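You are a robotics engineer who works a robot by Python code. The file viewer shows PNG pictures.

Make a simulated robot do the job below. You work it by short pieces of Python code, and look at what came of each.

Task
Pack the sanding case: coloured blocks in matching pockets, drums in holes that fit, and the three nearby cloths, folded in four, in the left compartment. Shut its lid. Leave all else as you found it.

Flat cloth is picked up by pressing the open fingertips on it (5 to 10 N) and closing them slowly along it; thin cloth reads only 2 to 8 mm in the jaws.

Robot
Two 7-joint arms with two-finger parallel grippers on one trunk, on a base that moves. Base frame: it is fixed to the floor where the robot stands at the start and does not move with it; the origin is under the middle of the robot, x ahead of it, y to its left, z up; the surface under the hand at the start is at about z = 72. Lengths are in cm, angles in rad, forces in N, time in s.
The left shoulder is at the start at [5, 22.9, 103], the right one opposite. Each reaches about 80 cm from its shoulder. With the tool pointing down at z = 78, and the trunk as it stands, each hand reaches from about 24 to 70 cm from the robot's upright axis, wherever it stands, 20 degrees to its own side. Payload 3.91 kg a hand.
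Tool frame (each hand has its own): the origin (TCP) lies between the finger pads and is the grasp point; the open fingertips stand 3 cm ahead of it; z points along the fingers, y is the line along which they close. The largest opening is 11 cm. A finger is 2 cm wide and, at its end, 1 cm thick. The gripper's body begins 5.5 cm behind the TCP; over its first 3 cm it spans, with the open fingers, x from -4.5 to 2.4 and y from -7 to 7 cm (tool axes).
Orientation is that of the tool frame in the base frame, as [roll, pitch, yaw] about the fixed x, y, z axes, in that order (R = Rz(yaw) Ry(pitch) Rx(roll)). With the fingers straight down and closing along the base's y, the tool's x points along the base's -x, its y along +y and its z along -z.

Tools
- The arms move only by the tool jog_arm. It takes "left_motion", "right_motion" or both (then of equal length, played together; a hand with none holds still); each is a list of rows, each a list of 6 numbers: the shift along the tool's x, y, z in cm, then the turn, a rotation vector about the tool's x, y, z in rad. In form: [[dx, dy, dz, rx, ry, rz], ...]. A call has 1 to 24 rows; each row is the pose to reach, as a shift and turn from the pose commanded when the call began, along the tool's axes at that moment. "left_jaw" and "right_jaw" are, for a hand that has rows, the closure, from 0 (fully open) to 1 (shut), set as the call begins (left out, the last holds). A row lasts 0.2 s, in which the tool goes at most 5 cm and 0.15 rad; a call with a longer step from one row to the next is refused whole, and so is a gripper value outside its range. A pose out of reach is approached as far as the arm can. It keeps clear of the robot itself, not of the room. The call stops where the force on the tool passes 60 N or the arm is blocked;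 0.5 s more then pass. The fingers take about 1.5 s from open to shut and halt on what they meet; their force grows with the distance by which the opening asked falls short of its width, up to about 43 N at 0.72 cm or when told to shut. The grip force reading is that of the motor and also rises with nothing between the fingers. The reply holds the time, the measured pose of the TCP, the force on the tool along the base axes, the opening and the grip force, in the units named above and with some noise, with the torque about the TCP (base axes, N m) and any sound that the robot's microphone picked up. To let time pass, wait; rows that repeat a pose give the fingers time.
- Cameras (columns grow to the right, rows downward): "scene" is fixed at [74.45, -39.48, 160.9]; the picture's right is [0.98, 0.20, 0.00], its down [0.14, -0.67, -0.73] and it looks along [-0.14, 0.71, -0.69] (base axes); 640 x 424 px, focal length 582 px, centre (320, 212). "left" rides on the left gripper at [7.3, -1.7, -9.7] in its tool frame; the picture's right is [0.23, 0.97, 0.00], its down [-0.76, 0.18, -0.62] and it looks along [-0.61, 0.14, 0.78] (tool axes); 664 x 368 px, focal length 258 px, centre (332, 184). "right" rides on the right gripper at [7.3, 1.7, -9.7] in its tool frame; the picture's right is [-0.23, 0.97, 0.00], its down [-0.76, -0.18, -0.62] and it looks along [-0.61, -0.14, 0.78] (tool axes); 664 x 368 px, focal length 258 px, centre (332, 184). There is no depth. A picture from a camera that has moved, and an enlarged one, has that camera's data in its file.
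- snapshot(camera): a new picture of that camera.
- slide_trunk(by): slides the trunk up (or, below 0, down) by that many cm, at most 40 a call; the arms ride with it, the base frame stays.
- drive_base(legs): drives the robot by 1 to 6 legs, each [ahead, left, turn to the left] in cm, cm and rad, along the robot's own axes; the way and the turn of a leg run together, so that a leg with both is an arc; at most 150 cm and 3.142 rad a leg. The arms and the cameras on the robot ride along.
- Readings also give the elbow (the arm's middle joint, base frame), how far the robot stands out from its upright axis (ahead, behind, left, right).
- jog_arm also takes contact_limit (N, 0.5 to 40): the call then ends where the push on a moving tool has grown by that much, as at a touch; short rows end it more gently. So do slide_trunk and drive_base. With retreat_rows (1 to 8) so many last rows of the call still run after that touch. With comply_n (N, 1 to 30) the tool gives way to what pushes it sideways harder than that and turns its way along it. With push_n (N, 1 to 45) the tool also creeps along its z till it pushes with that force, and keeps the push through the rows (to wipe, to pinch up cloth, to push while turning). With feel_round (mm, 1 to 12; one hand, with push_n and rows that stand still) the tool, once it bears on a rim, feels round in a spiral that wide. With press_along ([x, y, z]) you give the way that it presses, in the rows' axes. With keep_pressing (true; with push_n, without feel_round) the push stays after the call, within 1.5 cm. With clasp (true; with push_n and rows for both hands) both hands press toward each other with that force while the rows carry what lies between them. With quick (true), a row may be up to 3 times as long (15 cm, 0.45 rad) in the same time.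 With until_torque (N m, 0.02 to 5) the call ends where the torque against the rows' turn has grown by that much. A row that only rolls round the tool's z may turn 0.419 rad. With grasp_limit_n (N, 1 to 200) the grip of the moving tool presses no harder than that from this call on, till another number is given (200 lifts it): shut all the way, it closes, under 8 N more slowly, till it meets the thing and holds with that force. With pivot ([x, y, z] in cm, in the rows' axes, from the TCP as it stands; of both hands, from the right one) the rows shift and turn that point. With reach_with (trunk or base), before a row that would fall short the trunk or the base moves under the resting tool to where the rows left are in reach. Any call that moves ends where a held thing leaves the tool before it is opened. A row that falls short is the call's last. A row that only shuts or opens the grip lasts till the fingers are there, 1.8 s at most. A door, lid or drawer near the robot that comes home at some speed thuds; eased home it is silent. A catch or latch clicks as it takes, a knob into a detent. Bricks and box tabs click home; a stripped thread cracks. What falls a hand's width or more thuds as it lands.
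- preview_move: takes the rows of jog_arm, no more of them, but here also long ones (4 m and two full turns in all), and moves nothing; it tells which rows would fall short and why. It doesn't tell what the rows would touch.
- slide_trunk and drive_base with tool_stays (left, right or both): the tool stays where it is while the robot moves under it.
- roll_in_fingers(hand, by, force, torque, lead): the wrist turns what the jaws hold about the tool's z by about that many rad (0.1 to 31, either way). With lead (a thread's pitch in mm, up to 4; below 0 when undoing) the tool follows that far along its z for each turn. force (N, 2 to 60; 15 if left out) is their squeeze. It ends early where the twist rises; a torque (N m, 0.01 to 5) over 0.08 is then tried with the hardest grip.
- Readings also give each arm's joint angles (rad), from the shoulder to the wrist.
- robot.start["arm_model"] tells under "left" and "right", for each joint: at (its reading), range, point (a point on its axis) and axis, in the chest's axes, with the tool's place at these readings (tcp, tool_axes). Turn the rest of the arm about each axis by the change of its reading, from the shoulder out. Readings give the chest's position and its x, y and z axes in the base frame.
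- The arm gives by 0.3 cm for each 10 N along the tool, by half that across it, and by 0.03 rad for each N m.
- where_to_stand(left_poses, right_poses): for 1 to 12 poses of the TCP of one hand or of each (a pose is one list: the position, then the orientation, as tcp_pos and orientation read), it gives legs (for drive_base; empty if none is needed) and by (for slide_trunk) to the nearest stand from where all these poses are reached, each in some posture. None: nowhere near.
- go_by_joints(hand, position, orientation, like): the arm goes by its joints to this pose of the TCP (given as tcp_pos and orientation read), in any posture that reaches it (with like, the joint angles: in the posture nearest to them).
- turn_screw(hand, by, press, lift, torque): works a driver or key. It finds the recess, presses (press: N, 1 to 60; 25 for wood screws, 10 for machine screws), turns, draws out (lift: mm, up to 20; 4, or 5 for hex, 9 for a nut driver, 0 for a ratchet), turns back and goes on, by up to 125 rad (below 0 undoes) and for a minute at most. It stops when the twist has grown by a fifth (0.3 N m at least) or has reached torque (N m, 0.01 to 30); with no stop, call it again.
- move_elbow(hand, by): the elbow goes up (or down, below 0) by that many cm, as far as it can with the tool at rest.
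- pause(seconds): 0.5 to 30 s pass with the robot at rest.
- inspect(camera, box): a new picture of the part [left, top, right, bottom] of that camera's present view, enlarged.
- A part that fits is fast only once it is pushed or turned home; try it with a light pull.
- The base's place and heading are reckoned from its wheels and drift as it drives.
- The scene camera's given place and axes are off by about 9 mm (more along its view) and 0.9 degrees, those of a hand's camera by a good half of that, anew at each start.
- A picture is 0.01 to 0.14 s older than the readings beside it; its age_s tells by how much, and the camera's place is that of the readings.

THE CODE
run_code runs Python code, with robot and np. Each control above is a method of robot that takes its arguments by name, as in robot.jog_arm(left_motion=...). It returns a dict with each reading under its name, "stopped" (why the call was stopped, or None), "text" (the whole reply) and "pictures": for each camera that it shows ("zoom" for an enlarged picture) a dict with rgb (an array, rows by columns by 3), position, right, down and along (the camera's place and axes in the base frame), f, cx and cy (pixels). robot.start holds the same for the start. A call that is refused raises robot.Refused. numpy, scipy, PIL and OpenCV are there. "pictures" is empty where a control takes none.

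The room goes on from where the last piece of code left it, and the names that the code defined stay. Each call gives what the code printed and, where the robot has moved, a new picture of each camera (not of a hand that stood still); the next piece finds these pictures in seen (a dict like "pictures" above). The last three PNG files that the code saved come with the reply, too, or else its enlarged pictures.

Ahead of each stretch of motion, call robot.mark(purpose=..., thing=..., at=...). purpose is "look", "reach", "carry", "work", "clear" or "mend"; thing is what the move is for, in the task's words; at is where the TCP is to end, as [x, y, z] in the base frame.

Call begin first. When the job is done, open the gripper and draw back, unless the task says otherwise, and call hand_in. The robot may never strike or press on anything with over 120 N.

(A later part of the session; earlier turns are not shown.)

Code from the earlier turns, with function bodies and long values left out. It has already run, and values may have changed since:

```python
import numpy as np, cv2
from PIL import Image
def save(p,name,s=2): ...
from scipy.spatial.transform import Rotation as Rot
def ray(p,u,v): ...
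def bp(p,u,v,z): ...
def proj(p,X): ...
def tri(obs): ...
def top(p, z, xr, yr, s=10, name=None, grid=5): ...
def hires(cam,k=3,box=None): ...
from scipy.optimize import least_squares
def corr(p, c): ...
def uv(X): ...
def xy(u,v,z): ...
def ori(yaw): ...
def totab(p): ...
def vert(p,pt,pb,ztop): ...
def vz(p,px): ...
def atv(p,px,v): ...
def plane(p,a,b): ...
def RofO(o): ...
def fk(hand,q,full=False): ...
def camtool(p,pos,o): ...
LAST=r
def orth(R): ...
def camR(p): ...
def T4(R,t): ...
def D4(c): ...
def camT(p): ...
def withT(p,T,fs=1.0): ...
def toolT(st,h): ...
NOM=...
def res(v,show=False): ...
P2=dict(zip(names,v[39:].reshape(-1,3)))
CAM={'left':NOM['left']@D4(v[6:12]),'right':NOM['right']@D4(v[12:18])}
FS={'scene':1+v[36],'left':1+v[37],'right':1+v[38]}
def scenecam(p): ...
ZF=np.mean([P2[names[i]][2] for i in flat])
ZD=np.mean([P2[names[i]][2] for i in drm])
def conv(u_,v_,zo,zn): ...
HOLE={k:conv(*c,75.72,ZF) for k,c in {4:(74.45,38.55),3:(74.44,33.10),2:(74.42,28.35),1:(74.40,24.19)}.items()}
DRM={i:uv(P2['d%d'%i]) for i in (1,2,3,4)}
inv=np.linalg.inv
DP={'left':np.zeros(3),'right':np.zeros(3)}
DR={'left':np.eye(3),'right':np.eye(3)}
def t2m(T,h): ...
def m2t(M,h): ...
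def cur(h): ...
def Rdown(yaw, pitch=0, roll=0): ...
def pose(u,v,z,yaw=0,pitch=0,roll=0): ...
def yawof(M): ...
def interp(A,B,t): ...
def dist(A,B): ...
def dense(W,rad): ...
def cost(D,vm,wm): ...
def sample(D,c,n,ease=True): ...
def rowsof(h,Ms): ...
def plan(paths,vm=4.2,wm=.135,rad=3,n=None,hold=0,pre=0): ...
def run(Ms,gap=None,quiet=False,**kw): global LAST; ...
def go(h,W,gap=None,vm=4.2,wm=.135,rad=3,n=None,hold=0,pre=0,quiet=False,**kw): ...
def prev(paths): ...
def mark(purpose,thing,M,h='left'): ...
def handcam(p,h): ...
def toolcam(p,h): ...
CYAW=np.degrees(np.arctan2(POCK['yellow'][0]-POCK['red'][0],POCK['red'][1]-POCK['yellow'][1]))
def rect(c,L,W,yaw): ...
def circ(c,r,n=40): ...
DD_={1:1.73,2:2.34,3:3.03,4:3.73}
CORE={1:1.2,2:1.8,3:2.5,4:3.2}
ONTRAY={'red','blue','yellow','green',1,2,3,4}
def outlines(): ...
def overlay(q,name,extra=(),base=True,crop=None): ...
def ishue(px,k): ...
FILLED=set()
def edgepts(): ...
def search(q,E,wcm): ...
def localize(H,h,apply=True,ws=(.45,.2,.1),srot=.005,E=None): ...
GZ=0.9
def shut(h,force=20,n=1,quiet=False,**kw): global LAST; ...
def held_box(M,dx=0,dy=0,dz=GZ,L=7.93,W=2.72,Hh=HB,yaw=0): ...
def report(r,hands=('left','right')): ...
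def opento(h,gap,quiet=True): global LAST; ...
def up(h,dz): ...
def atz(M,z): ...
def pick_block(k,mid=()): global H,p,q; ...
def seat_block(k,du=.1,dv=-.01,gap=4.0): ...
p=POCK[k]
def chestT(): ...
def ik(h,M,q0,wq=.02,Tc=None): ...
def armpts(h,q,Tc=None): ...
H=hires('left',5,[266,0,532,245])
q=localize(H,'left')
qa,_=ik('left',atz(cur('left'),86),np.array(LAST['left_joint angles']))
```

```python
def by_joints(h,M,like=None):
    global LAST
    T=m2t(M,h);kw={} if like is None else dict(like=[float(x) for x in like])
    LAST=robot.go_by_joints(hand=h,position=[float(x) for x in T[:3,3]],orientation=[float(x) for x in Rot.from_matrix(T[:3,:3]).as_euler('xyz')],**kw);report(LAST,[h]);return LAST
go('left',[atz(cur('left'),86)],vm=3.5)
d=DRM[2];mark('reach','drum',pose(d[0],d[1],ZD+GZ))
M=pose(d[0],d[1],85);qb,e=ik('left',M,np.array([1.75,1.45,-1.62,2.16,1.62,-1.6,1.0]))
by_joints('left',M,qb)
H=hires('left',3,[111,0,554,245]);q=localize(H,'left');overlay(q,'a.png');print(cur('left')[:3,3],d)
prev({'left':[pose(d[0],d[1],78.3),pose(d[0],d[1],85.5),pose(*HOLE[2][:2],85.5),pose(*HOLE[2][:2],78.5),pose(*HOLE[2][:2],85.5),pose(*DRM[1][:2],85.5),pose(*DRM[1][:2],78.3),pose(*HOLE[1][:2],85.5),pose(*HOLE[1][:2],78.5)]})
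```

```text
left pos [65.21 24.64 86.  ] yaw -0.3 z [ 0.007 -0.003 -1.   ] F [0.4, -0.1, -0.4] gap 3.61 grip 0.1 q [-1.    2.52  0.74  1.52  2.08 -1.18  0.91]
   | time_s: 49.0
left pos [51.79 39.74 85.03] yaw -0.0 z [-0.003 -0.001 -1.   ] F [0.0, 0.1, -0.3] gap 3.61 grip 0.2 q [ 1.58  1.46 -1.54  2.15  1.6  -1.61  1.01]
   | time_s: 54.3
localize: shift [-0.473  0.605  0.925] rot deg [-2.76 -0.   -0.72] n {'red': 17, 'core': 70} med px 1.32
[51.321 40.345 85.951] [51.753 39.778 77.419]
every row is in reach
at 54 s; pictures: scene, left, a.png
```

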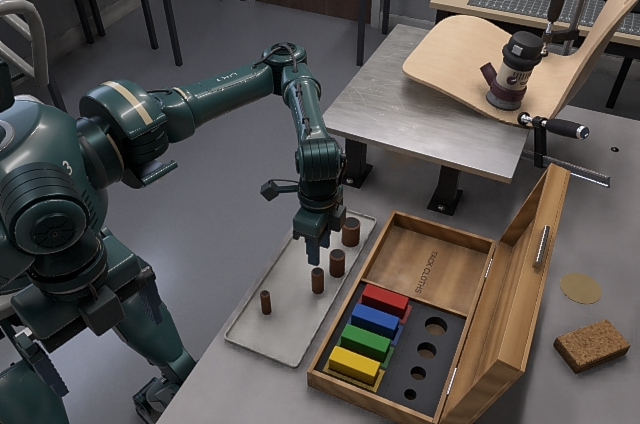

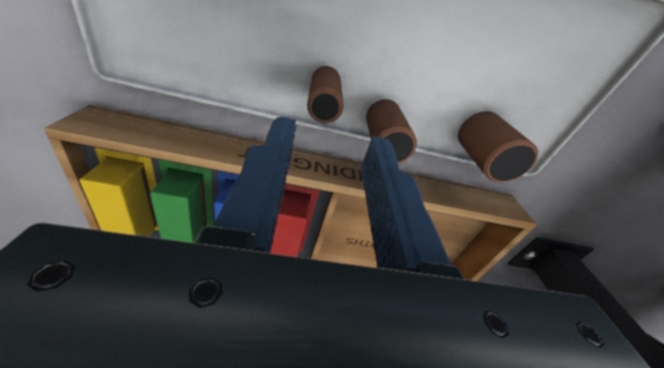

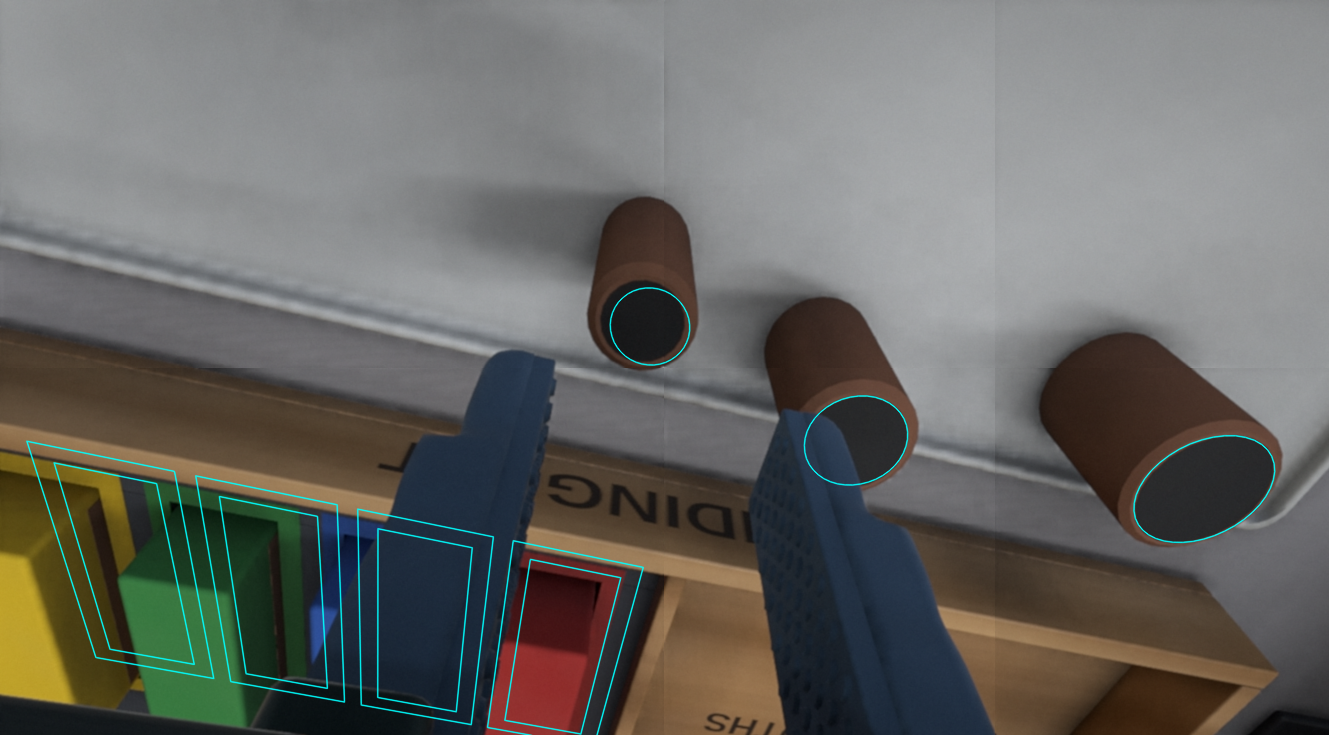

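```python
DP['left']=DP['left']-np.array([-0.473,0.605,0.925]);DR['left']=np.eye(3)
def seed(H,h,X,px,srot=.004):
    M0=t2m(camT(H)@inv(NOM[h]),h);X=np.array(X);px=np.array(px)
    mk=lambda x: withT(H,T4(Rot.from_rotvec(x[3:]).as_matrix()@M0[:3,:3],M0[:3,3]+x[:3])@CAM[h],FS[h])
    s=least_squares(lambda x: np.r_[(proj(mk(x),X)-px).ravel()/1.5,x[:3]/.5,x[3:]/srot],np.zeros(6));x=s.x
    print('seed',np.round(x[:3],3),np.round(np.degrees(x[3:]),2),np.round(s.fun[:-6]*1.5,1))
    DP[h]=DP[h]+x[:3];DR[h]=Rot.from_rotvec(x[3:]).as_matrix()@DR[h]
seed(H,'left',[DRM[2],DRM[3],DRM[4],uv(P2['cFL'])],[(643,319.5),(856,440),(1202,489),(1279,671)])
q=localize(H,'left',ws=(.15,.1));overlay(q,'a.png');print(cur('left')[:3,3],d,DP)
```

```text
seed [0.028 0.415 0.003] [-0.17  0.03  0.34] [-0.2  1.2 -0.2  0.3  0.8 -1.5 -0.3 -0.2]
localize: shift [-0.07   0.02  -0.059] rot deg [-0.13 -0.36  0.26] n {'red': 26, 'blue': 6, 'green': 7, 'yellow': 8, 'core': 77} med px 0.35
[51.751 40.175 84.971] [51.753 39.778 77.419] {'left': array([-0.058,  0.218, -0.127]), 'right': array([0., 0., 0.])}
at 54 s; pictures: a.png
```

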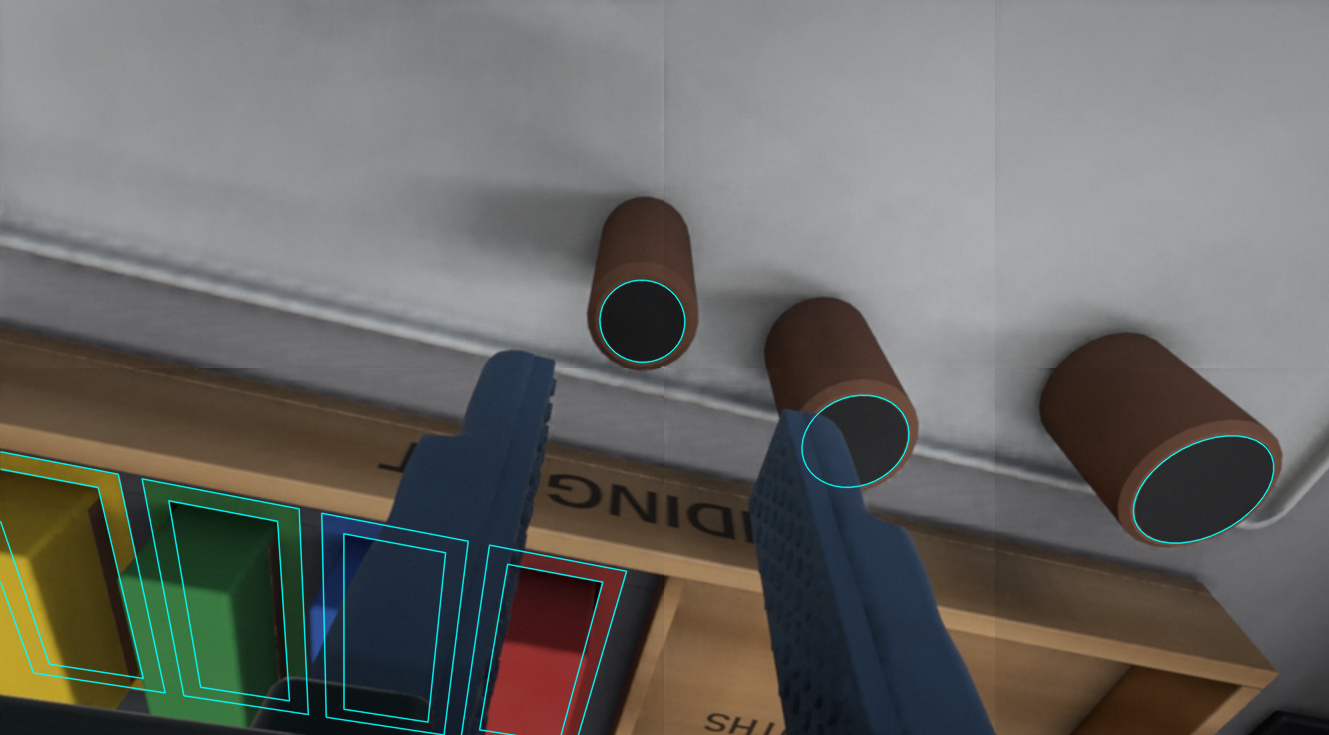

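```python
def inhand(H,h,k):
    q=toolcam(H,h);x=np.array([0,0,GZ])
    for w in (.35,.15,.08):
        E=[(x+nn*CORE[k]/2,np.array([-nn[1],nn[0],0]),nn,'core') for nn in circ(np.zeros(3),1,40)]
        o=search(q,E,w);X=np.array([a[0] for a in o])-x;pt=np.array([a[1] for a in o]);nn=np.array([a[2] for a in o])
        s=least_squares(lambda y: np.r_[((proj(q,X+y)-pt)*nn).sum(1),(y[2]-GZ)/.03],x,loss='cauchy');x=s.x
    print('in hand',np.round(x,3),len(o));return x
def pick_drum(k,DPh=None):
    global H,q,p,IH
    d=DRM[k]
    go('left',[pose(d[0],d[1],ZD+3.6),pose(d[0],d[1],ZD+GZ)],vm=1.8,rad=.5)
    shut('left',20)
    assert abs(LAST['left_finger_gap']-DD_[k])<.4
    ONTRAY.discard(k);p=HOLE[k]
    if DPh is not None: DP['left']=DPh.copy()
    c=cur('left');mark('carry','drum',pose(p[0],p[1],78.9))
    go('left',[atz(c,ZD+GZ+7.6),pose(p[0],p[1],ZD+GZ+7.6),pose(p[0],p[1],ZF+1.0+5.5+GZ)],vm=3.5,rad=2)
    look_drum(k)
def look_drum(k):
    global H,q,IH
    H=hires('left',3,[111,0,554,245]);q=localize(H,'left',ws=(.3,.15,.1),srot=.003);IH=inhand(H,'left',k)
    M=t2m(camT(H)@inv(NOM['left']),'left');f=lambda X: X@M[:3,:3].T+M[:3,3]
    overlay(q,'a.png',[f(circ(IH,CORE[k]/2)),f(circ(IH+[0,0,5.5],DD_[k]/2))]);print('bottom',f(IH+[0,0,5.5]),'hole',HOLE[k])
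pick_drum(2)
```

```text
left pos [51.73 39.84 78.23] yaw 0.3 z [ 0.001 -0.001 -1.   ] F [0.1, -0.1, 0.0] gap 3.61 grip 0.1 q [ 1.43  1.44 -1.62  2.14  1.46 -1.43  1.01]
   | time_s: 55.7
left pos [51.72 39.85 78.25] yaw -0.0 z [-0.001 -0.001 -1.   ] F [0.1, -0.2, -0.2] gap 2.26 grip 21.1 q [ 1.43  1.44 -1.62  2.14  1.46 -1.43  1.  ]
   | time_s: 57.2
left pos [75.33 28.58 82.36] yaw -0.1 z [ 0.006  0.001 -1.   ] F [0.1, -0.2, -0.4] gap 2.26 grip 20.5 q [ 1.55  0.62 -1.58  0.93  1.56 -1.55  0.61]
   | time_s: 60.0
localize: shift [0.168 0.106 0.138] rot deg [-0.07  0.   -0.05] n {'red': 14, 'blue': 18, 'green': 10, 'hole': 109} med px 0.35
in hand [ 0.057 -0.008  0.9  ] 13
bottom [75.514 28.669 76.114] hole [75.266 28.59  74.85 ]
at 60 s; pictures: scene, left, a.png
```

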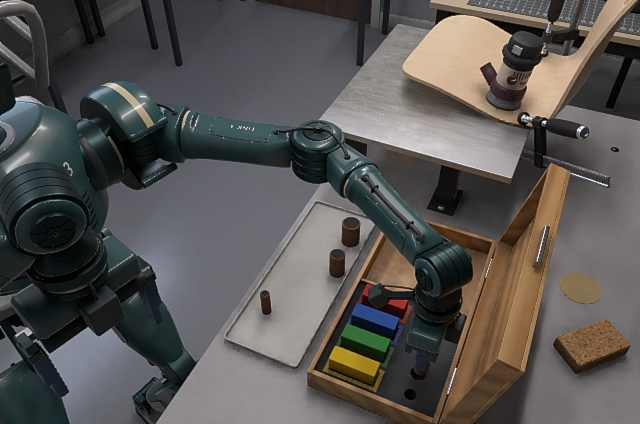

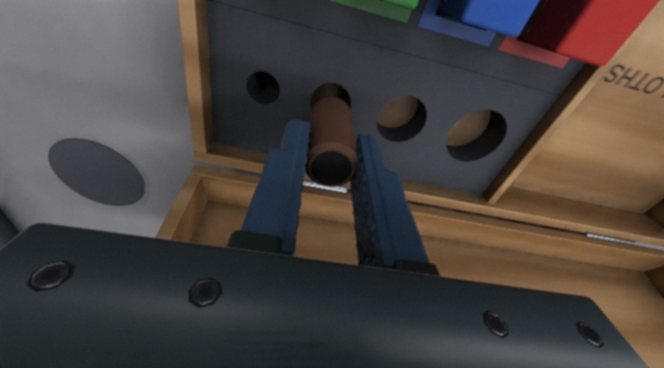

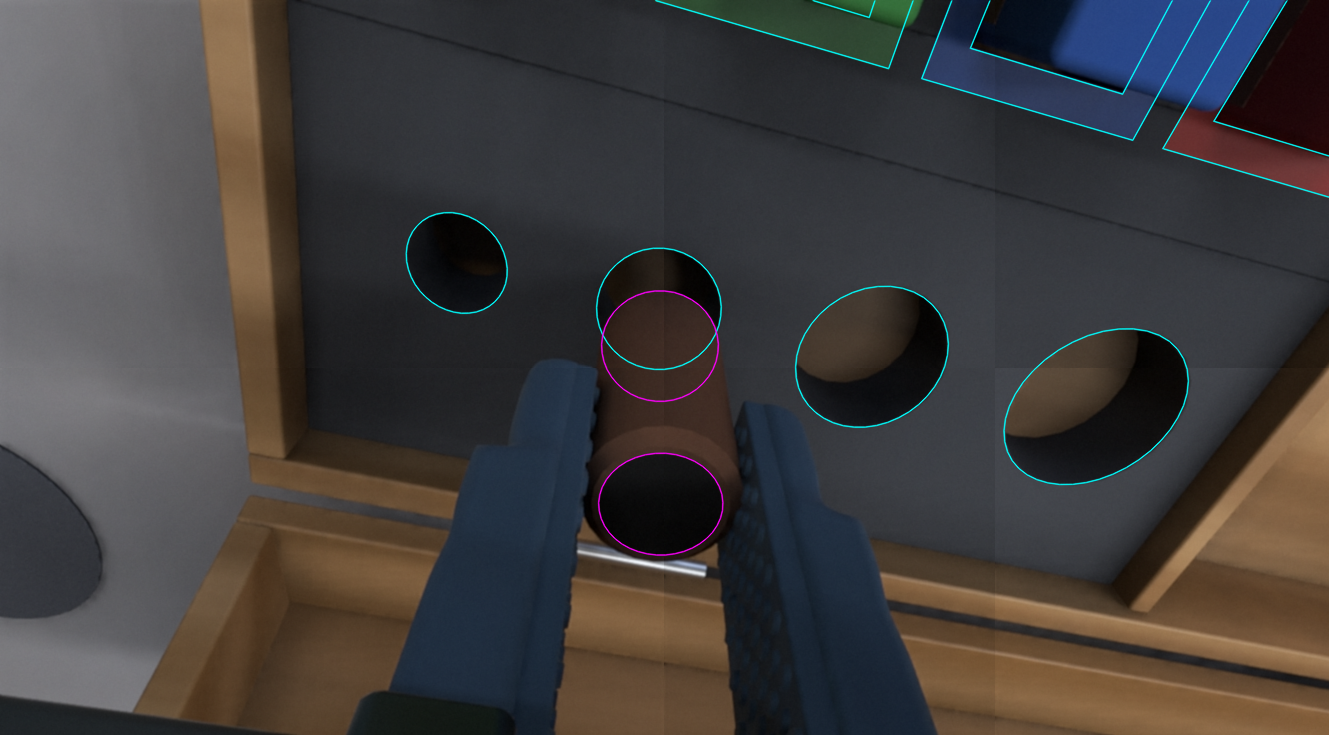

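```python
def seat_drum(k,gapn):
    p=HOLE[k];u_,v_=p[0]+IH[0],p[1]-IH[1]
    go('left',[pose(u_,v_,82.0),pose(u_,v_,81.6)],n=3,rad=.1)
    go('left',[pose(u_,v_,81.45),pose(u_,v_,78.5)],vm=.6,rad=.05,contact_limit=5)
    ok=cur('left')[2,3]<79.3
    if ok:
        mark('clear','drum',up('left',5));opento('left',gapn);FILLED.add(k)
    return ok
DPh=DP['left'].copy()
ok=seat_drum(2,3.2);print(ok)
def to_drum(k,gap=None,DPt=None):
    global H,q
    d=DRM[k];mark('reach','drum',pose(d[0],d[1],ZD+GZ))
    if DPt is not None: DP['left']=DPt.copy()
    go('left',[atz(cur('left'),84),pose(d[0],d[1],84),pose(d[0],d[1],ZD+4.6)],rad=2,vm=3.8,gap=gap)
    H=hires('left',3,[111,0,554,245]);q=localize(H,'left',ws=(.4,.15,.1),srot=.001);overlay(q,'a.png');print(cur('left')[:3,3],d)
if ok: to_drum(1,DPt=np.array([-.06,.2,-.13]))
```

```text
left pos [75.26 28.62 81.63] yaw 0.1 z [ 0.001  0.    -1.   ] F [-0.2, -0.1, -0.3] gap 2.26 grip 20.6 q [ 1.53  0.62 -1.57  0.94  1.56 -1.54  0.62]
   | time_s: 60.9
left pos [75.29 28.54 78.95] yaw 0.1 z [ 0.002  0.    -1.   ] F [-0.2, -0.1, 0.3] gap 2.26 grip 20.9 q [ 1.49  0.61 -1.59  0.92  1.56 -1.48  0.61]
   | time_s: 63.1 stopped in row 7 (left hand): the force on the tool changed by as much as was asked; the commanded pose now li
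True
left pos [45.2  31.21 82.08] yaw 0.1 z [-0.001  0.002 -1.   ] F [0.0, 0.4, 0.2] gap 3.17 grip 0.1 q [ 1.5   1.25 -1.58  2.38  1.51 -1.54  1.44]
   | time_s: 66.2
localize: shift [ 0.081 -0.059  0.033] rot deg [-0. -0.  0.] n {'core': 17} med px 0.23
[45.278 31.148 82.11 ] [45.167 31.134 77.418]
at 66 s; pictures: scene, left, a.png
```

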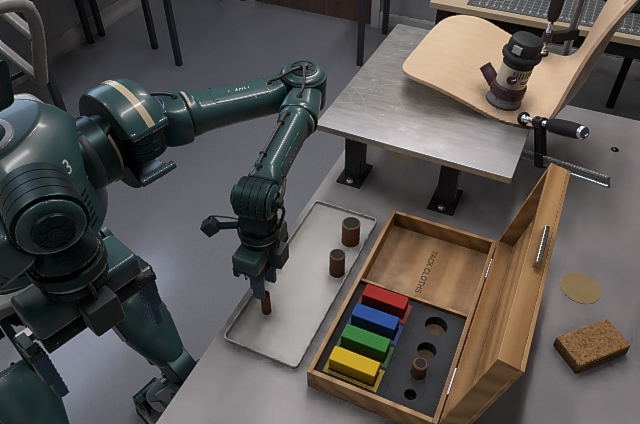

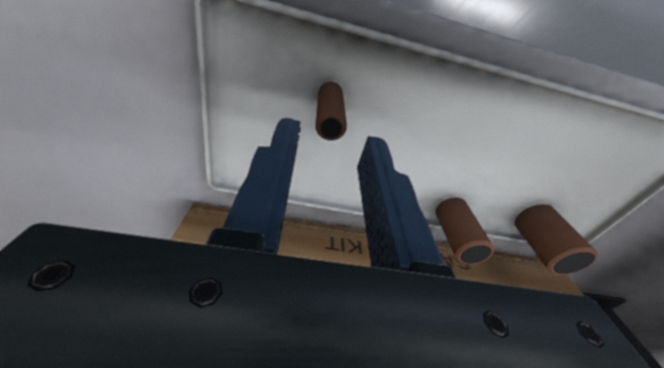

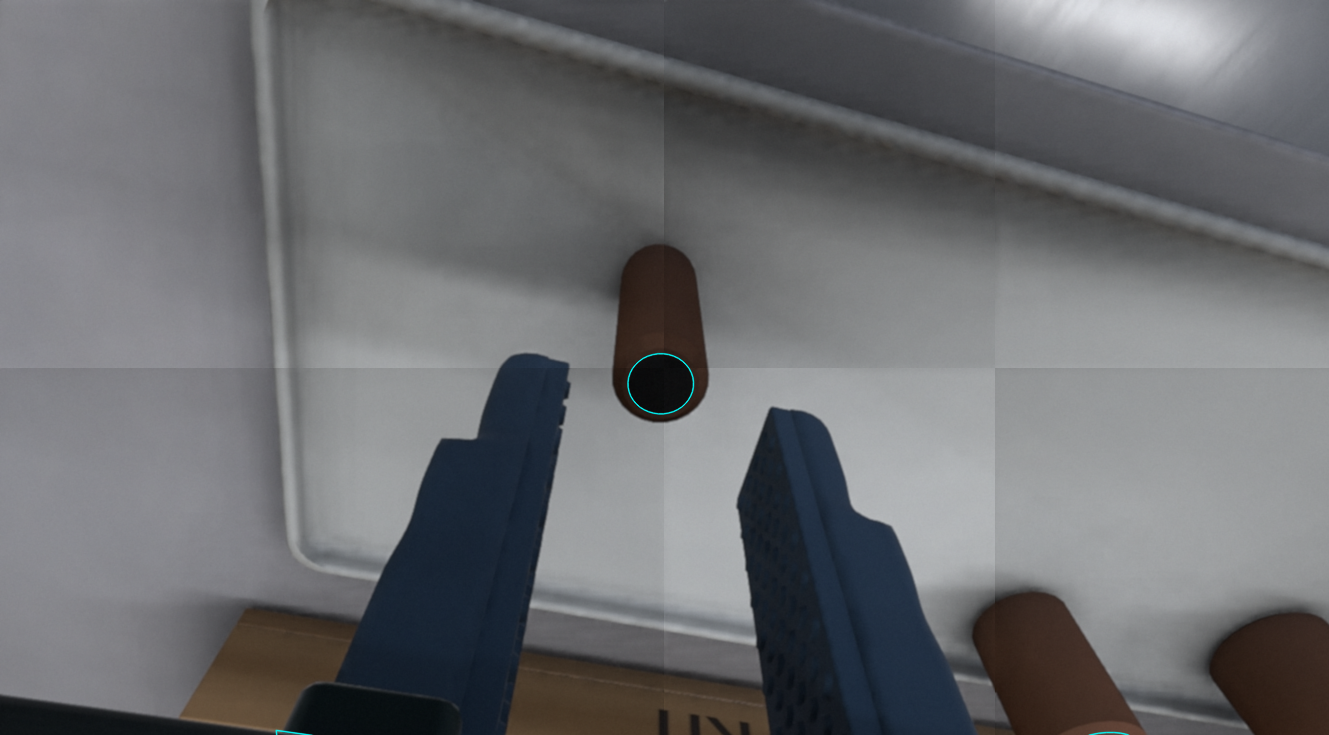

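```python
pick_drum(1,DPh)
```

```text
left pos [45.13 31.04 78.24] yaw 0.1 z [-0.003  0.    -1.   ] F [-0.1, 0.0, 0.3] gap 3.17 grip 0.0 q [ 1.41  1.23 -1.63  2.36  1.38 -1.46  1.44]
   | time_s: 67.2
left pos [45.12 31.03 78.31] yaw 0.1 z [-0.003  0.002 -1.   ] F [0.1, -0.2, 0.3] gap 1.69 grip 16.5 q [ 1.41  1.23 -1.63  2.36  1.39 -1.46  1.44]
   | time_s: 68.5
left pos [75.27 24.33 82.3 ] yaw -0.4 z [ 0.002 -0.007 -1.   ] F [-0.1, 0.1, -0.4] gap 1.69 grip 16.7 q [ 1.54  0.52 -1.57  0.88  1.56 -1.54  0.65]
   | time_s: 71.6
localize: shift [ 0.025 -0.015 -0.024] rot deg [-0.07 -0.01 -0.07] n {'blue': 15, 'green': 16, 'yellow': 17, 'hole': 70} med px 0.28
in hand [0.021 0.013 0.897] 11
bottom [75.329 24.282 75.919] hole [75.242 24.378 74.85 ]
at 72 s; pictures: scene, left, a.png
```

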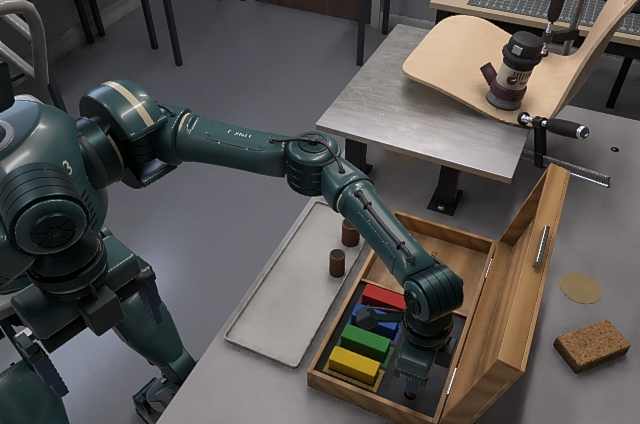

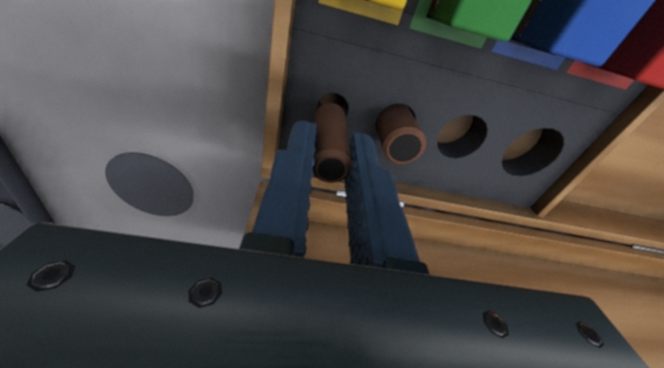

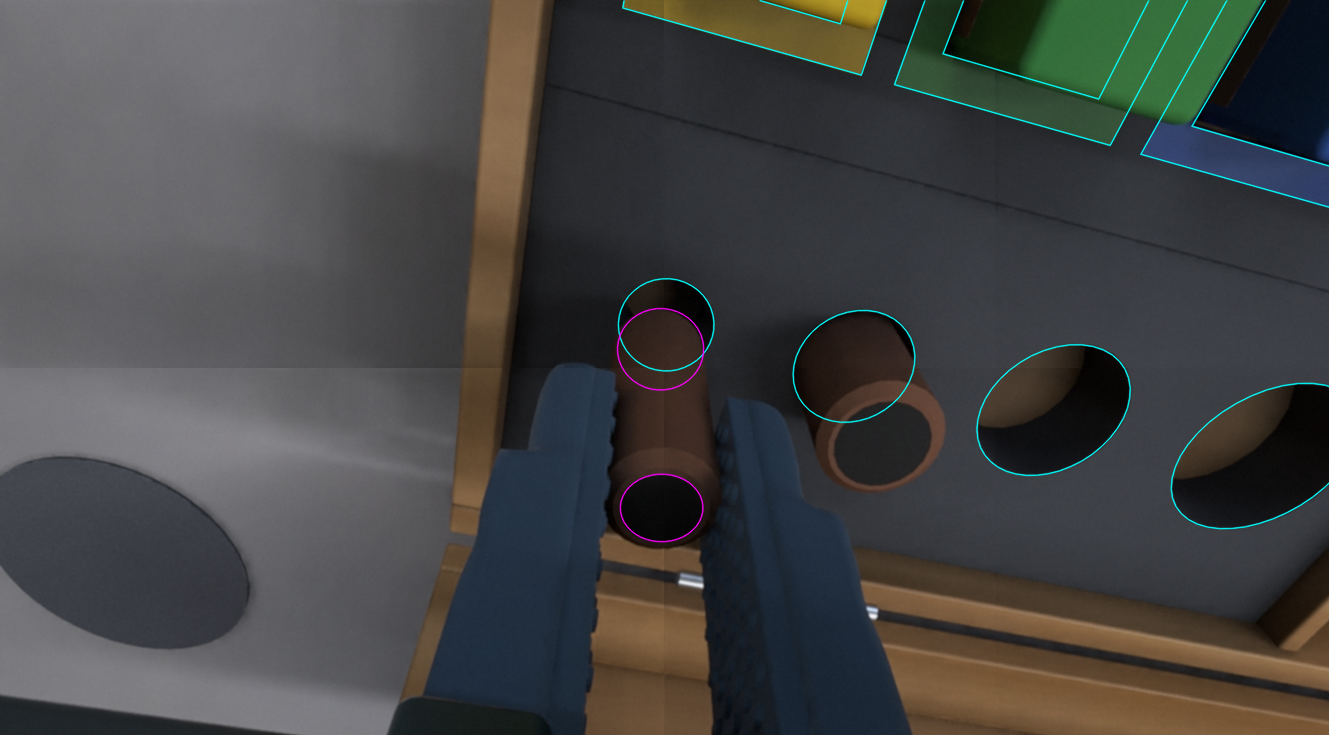

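```python
DPh=DP['left'].copy()
ok=seat_drum(1,2.8);print(ok)
def to_drum(k,gap=None,DPt=None):
    global H,q
    d=DRM[k];mark('reach','drum',pose(d[0],d[1],ZD+GZ))
    c=cur('left');go('left',[atz(c,83.5),pose(c[0,3]-3,c[1,3]+1,84)],rad=2,vm=3.2,quiet=True)
    if DPt is not None: DP['left']=DPt.copy()
    go('left',[pose(d[0],d[1],84),pose(d[0],d[1],ZD+4.6)],rad=2,vm=3.8,gap=gap)
    H=hires('left',3,[111,0,554,245]);q=localize(H,'left',ws=(.4,.15,.1),srot=.001);overlay(q,'a.png');print(cur('left')[:3,3],d)
if ok: to_drum(3,gap=4.6,DPt=np.array([-.04,.22,-.12]))
```

```text
left pos [75.24 24.35 81.65] yaw 0.0 z [-0.001  0.001 -1.   ] F [0.0, 0.1, 0.1] gap 1.69 grip 16.4 q [ 1.53  0.52 -1.57  0.87  1.56 -1.54  0.66]
   | time_s: 72.7
left pos [75.28 24.4  78.9 ] yaw 0.3 z [-0.001  0.001 -1.   ] F [0.0, 0.2, 0.1] gap 1.69 grip 21.7 q [ 1.48  0.51 -1.56  0.85  1.54 -1.5   0.65]
   | time_s: 74.9 stopped in row 7 (left hand): the force on the tool changed by as much as was asked; the commanded pose now li
True
left pos [53.33 45.31 82.02] yaw 0.3 z [ 0.001 -0.001 -1.   ] F [0.1, -0.1, -0.1] gap 4.58 grip 0.0 q [ 1.45  1.56 -1.52  2.06  1.54 -1.52  0.81]
   | time_s: 78.8
localize: shift [-0.005  0.062 -0.022] rot deg [0.13 0.   0.01] n {'red': 3, 'blue': 15, 'green': 3, 'core': 59} med px 0.60
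[53.324 45.373 81.995] [53.412 45.326 77.408]
at 79 s; pictures: scene, left, a.png
```

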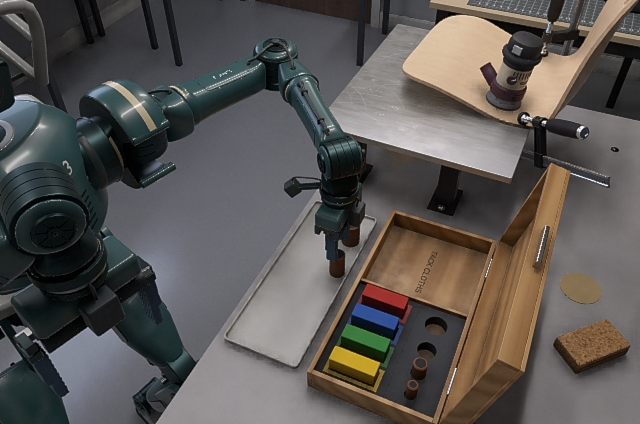

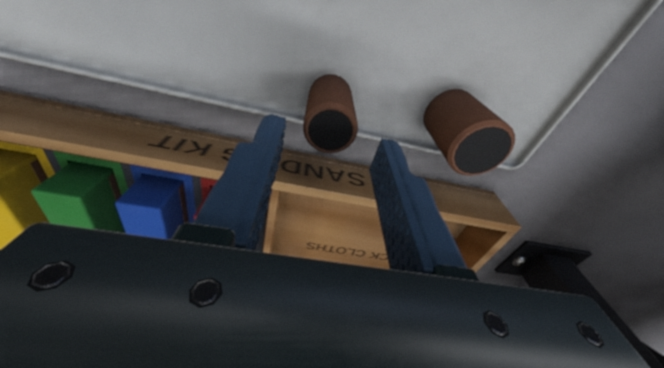

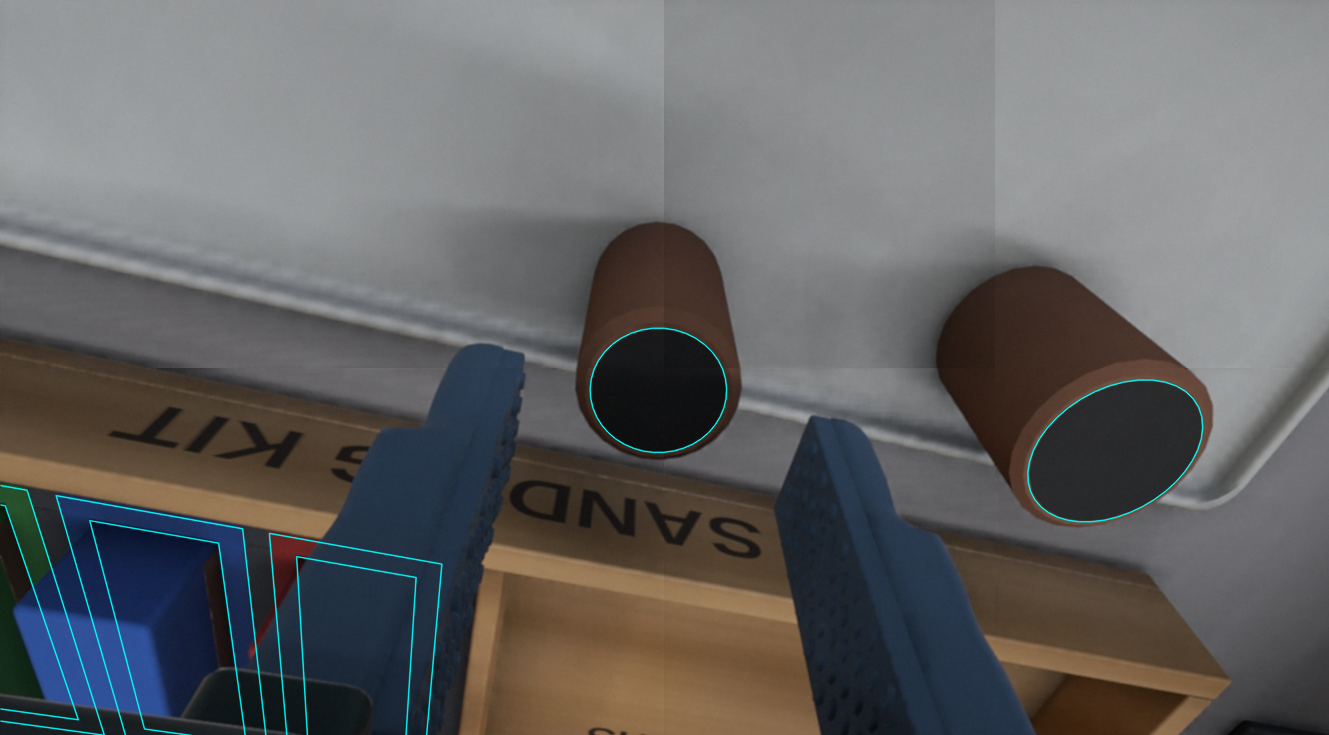

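```python
prev({'left':[pose(*DRM[3][:2],78.3),pose(*DRM[3][:2],86),pose(*HOLE[3][:2],86),pose(*HOLE[3][:2],78.5)]})
pick_drum(3,DPh)
```

```text
every row is in reach
left pos [53.42 45.34 78.22] yaw -0.3 z [-0.003  0.003 -1.   ] F [0.1, -0.1, -0.1] gap 4.58 grip 0.1 q [ 1.38  1.54 -1.57  2.04  1.48 -1.41  0.8 ]
   | time_s: 79.7
left pos [53.4  45.35 78.33] yaw -0.3 z [-0.001  0.003 -1.   ] F [0.4, 0.0, 0.2] gap 2.96 grip 21.3 q [ 1.38  1.54 -1.56  2.04  1.48 -1.42  0.8 ]
   | time_s: 81.1
left pos [75.38 33.41 82.2 ] yaw 0.2 z [-0.001 -0.002 -1.   ] F [-0.1, 0.1, -0.7] gap 2.96 grip 20.6 q [ 1.51  0.72 -1.52  0.97  1.53 -1.56  0.55]
   | time_s: 84.0
localize: shift [-0.034  0.042  0.039] rot deg [-0.01  0.    0.08] n {'red': 17, 'blue': 18, 'hole': 46} med px 0.30
in hand [ 0.046 -0.02   0.959] 17
bottom [75.332 33.393 75.81 ] hole [75.29  33.401 74.85 ]
at 84 s; pictures: scene, left, a.png
```

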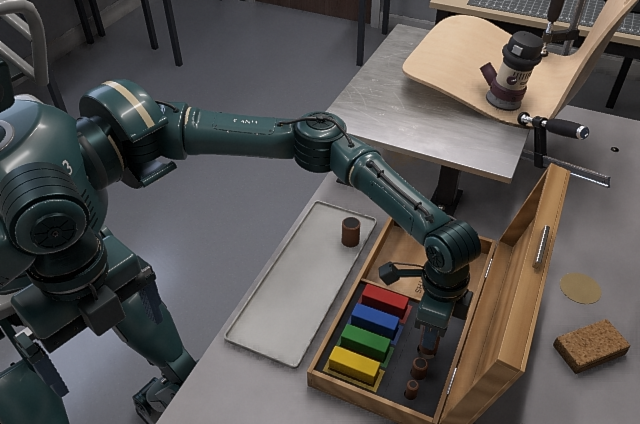

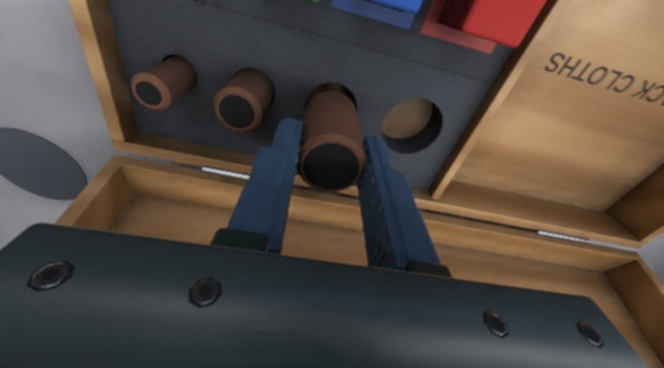

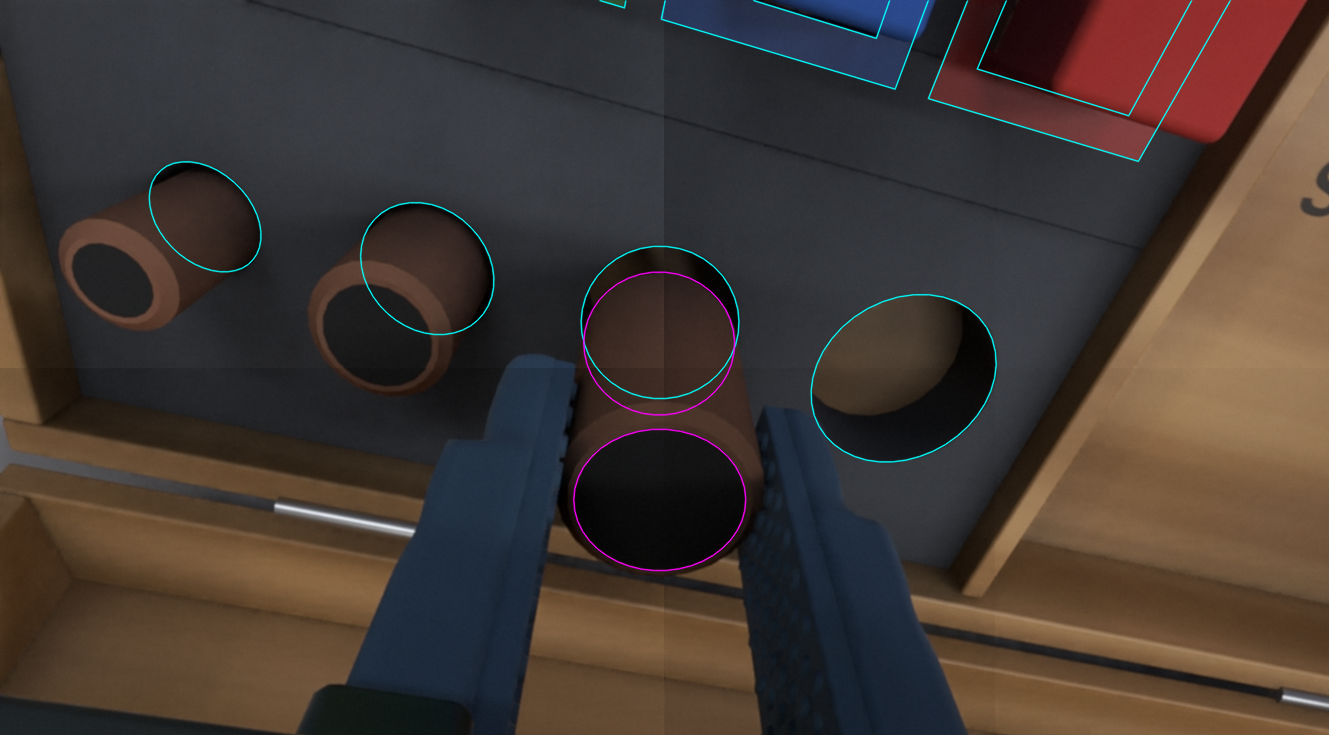

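```python
DPh=DP['left'].copy()
ok=seat_drum(3,4.0);print(ok)
prev({'left':[up('left',5),pose(*DRM[4][:2],84),pose(*DRM[4][:2],78.3),pose(*DRM[4][:2],86),pose(*HOLE[4][:2],86),pose(*HOLE[4][:2],78.5)]})
if ok: to_drum(4,gap=5.3,DPt=np.array([-.04,.3,-.14]))
```

```text
left pos [75.35 33.47 81.6 ] yaw 0.3 z [-0.003 -0.002 -1.   ] F [0.4, 0.0, -0.6] gap 2.96 grip 21.4 q [ 1.5   0.72 -1.52  0.96  1.53 -1.55  0.55]
   | time_s: 84.9
left pos [75.32 33.48 81.28] yaw -0.2 z [ 0.004  0.001 -1.   ] F [-0.4, 0.3, 0.4] gap 2.96 grip 21.0 q [ 1.49  0.73 -1.52  0.98  1.52 -1.54  0.55]
   | time_s: 86.1 stopped in row 3 (left hand): the force on the tool changed by as much as was asked; the commanded pose now li
False
every row is in reach
at 86 s; pictures: scene, left
```

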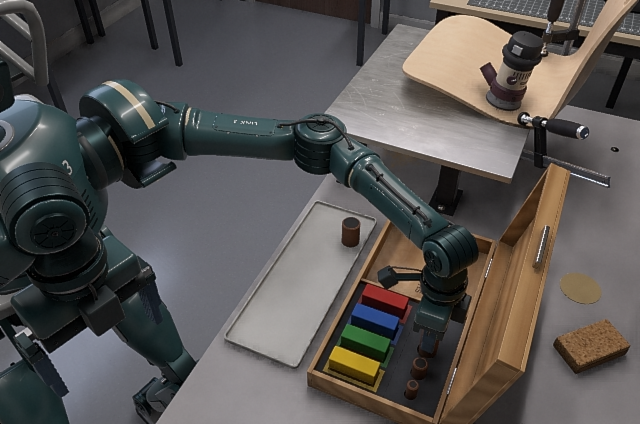

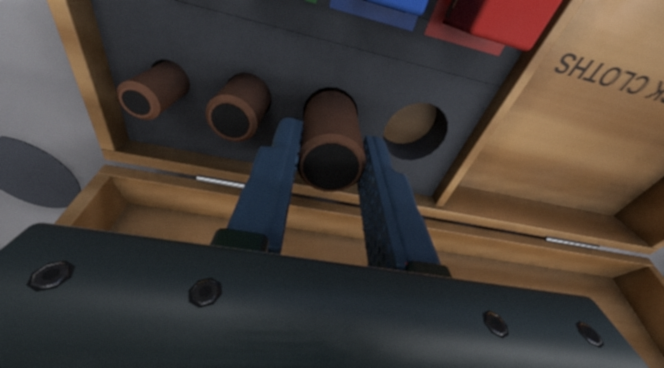

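```python
look_drum(3)
z=robot.inspect(camera='left',box=[277,70,387,131])['pictures']['zoom'];Image.fromarray(z['rgb']).save('b.png')
```

```text
localize: shift [ 0.002  0.006 -0.009] rot deg [-0.01  0.01  0.01] n {'red': 16, 'blue': 16, 'hole': 47} med px 0.23
in hand [ 0.03  -0.014  0.989] 20
bottom [75.362 33.446 74.824] hole [75.29  33.401 74.85 ]
at 86 s; pictures: a.png, b.png
```

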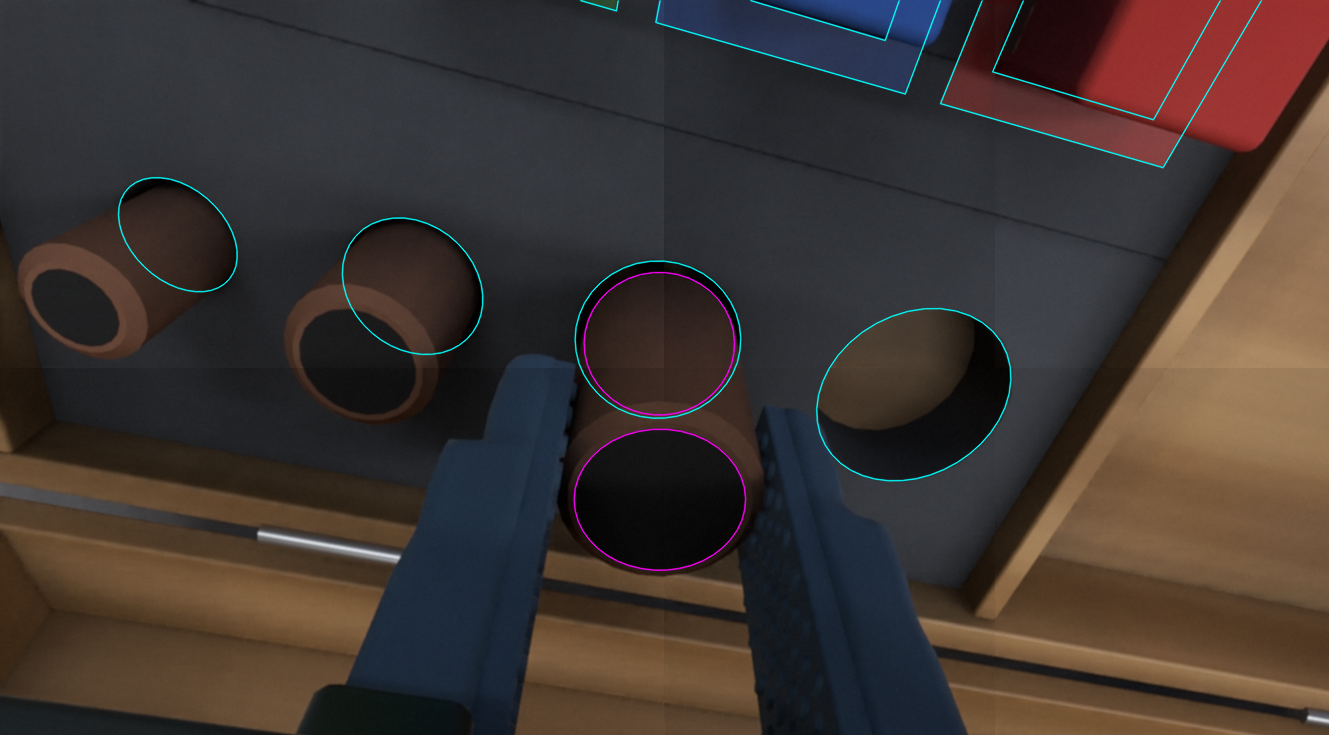

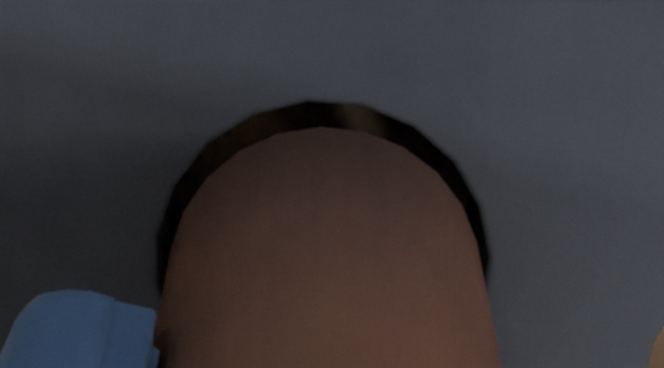

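```python
c=cur('left');mark('mend','drum',atz(c,78.9))
c[:3,3]+=[-.14,-.04,.05]
go('left',[c,atz(c,78.5)],vm=.5,rad=.03,contact_limit=5)
ok=cur('left')[2,3]<79.3;print(ok)
if ok:
    mark('clear','drum',up('left',5));opento('left',4.0);FILLED.add(3)
    to_drum(4,gap=5.3,DPt=np.array([-.04,.3,-.14]))
```

```text
left pos [75.22 33.41 79.06] yaw -0.2 z [ 0.006  0.001 -1.   ] F [0.0, -0.1, 0.6] gap 2.96 grip 21.1 q [ 1.45  0.72 -1.51  0.98  1.5  -1.5   0.55]
   | time_s: 88.3 stopped in row 8 (left hand): the force on the tool changed by as much as was asked; the commanded pose now li
True
left pos [52.63 54.19 81.94] yaw 0.3 z [ 0.     0.001 -1.   ] F [-0.2, -0.1, -0.2] gap 5.28 grip 0.1 q [ 1.39  1.75 -1.48  1.96  1.57 -1.48  0.52]
   | time_s: 92.1
localize: shift [-0.059 -0.034 -0.012] rot deg [0.01 0.01 0.01] n {'red': 24, 'core': 30} med px 0.42
[52.567 54.153 81.926] [52.632 54.233 77.432]
at 92 s; pictures: scene, left, a.png
```

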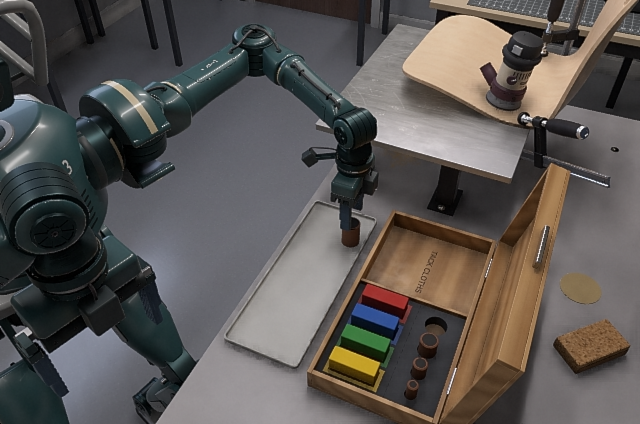

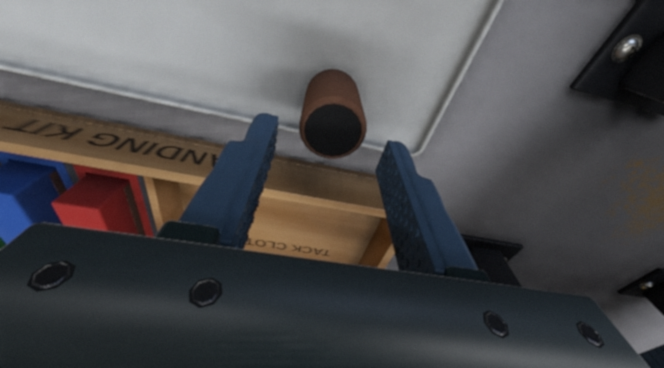

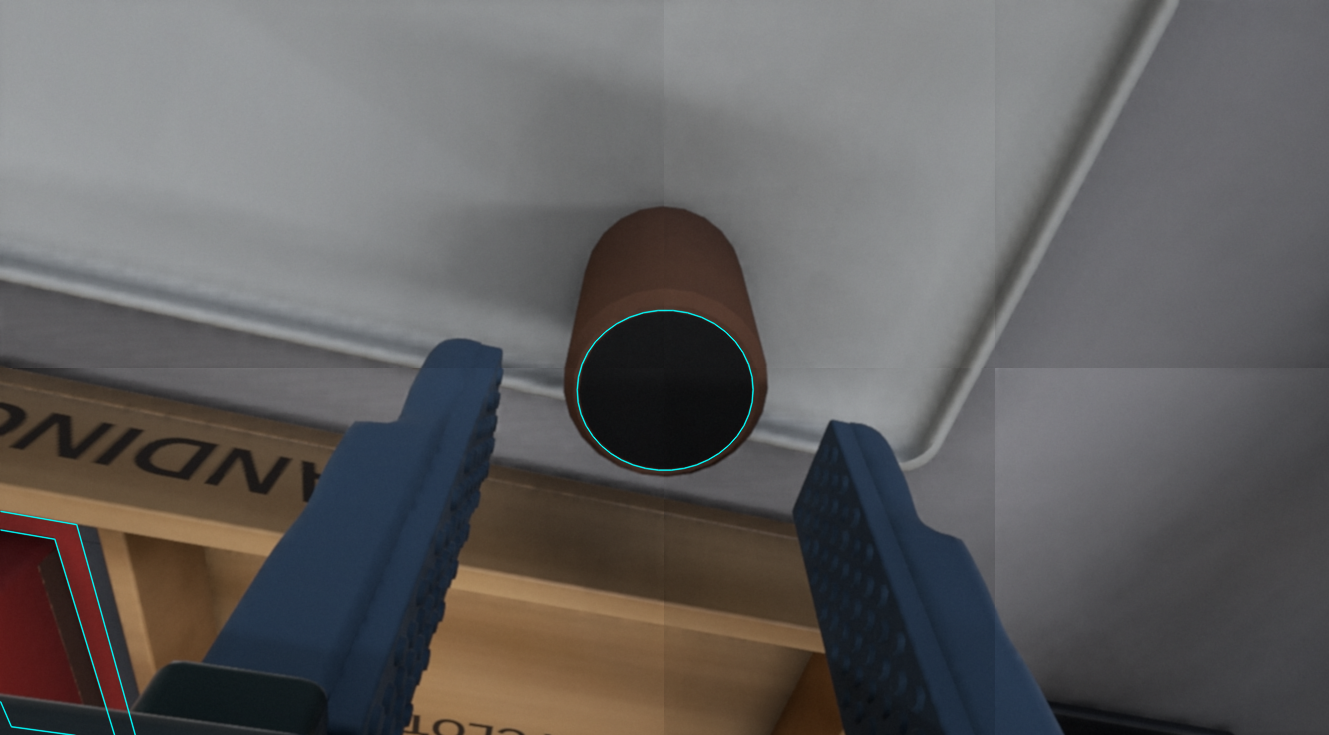

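```python
pick_drum(4,DPh+np.array([-.02,.04,0]))
```

```text
left pos [52.63 54.24 78.32] yaw -0.3 z [ 0.    -0.006 -1.   ] F [-0.2, 0.2, 0.1] gap 5.28 grip 0.0 q [ 1.39  1.73 -1.6   1.94  1.53 -1.37  0.5 ]
   | time_s: 93.1
left pos [52.62 54.25 78.32] yaw -0.3 z [ 0.    -0.006 -1.   ] F [0.1, 0.1, 0.0] gap 3.69 grip 20.9 q [ 1.39  1.73 -1.6   1.94  1.53 -1.37  0.5 ]
   | time_s: 94.5
left pos [75.38 38.95 82.19] yaw 0.3 z [-0.002 -0.001 -1.   ] F [0.0, 0.2, -0.6] gap 3.69 grip 21.3 q [ 1.48  0.82 -1.46  0.97  1.5  -1.58  0.45]
   | time_s: 97.4
localize: shift [-0.017 -0.038  0.07 ] rot deg [-0.    0.   -0.01] n {'red': 17, 'hole': 20} med px 0.24
in hand [ 0.032 -0.019  1.017] 25
bottom [75.352 38.91  75.807] hole [75.305 38.923 74.85 ]
at 97 s; pictures: scene, left, a.png
```

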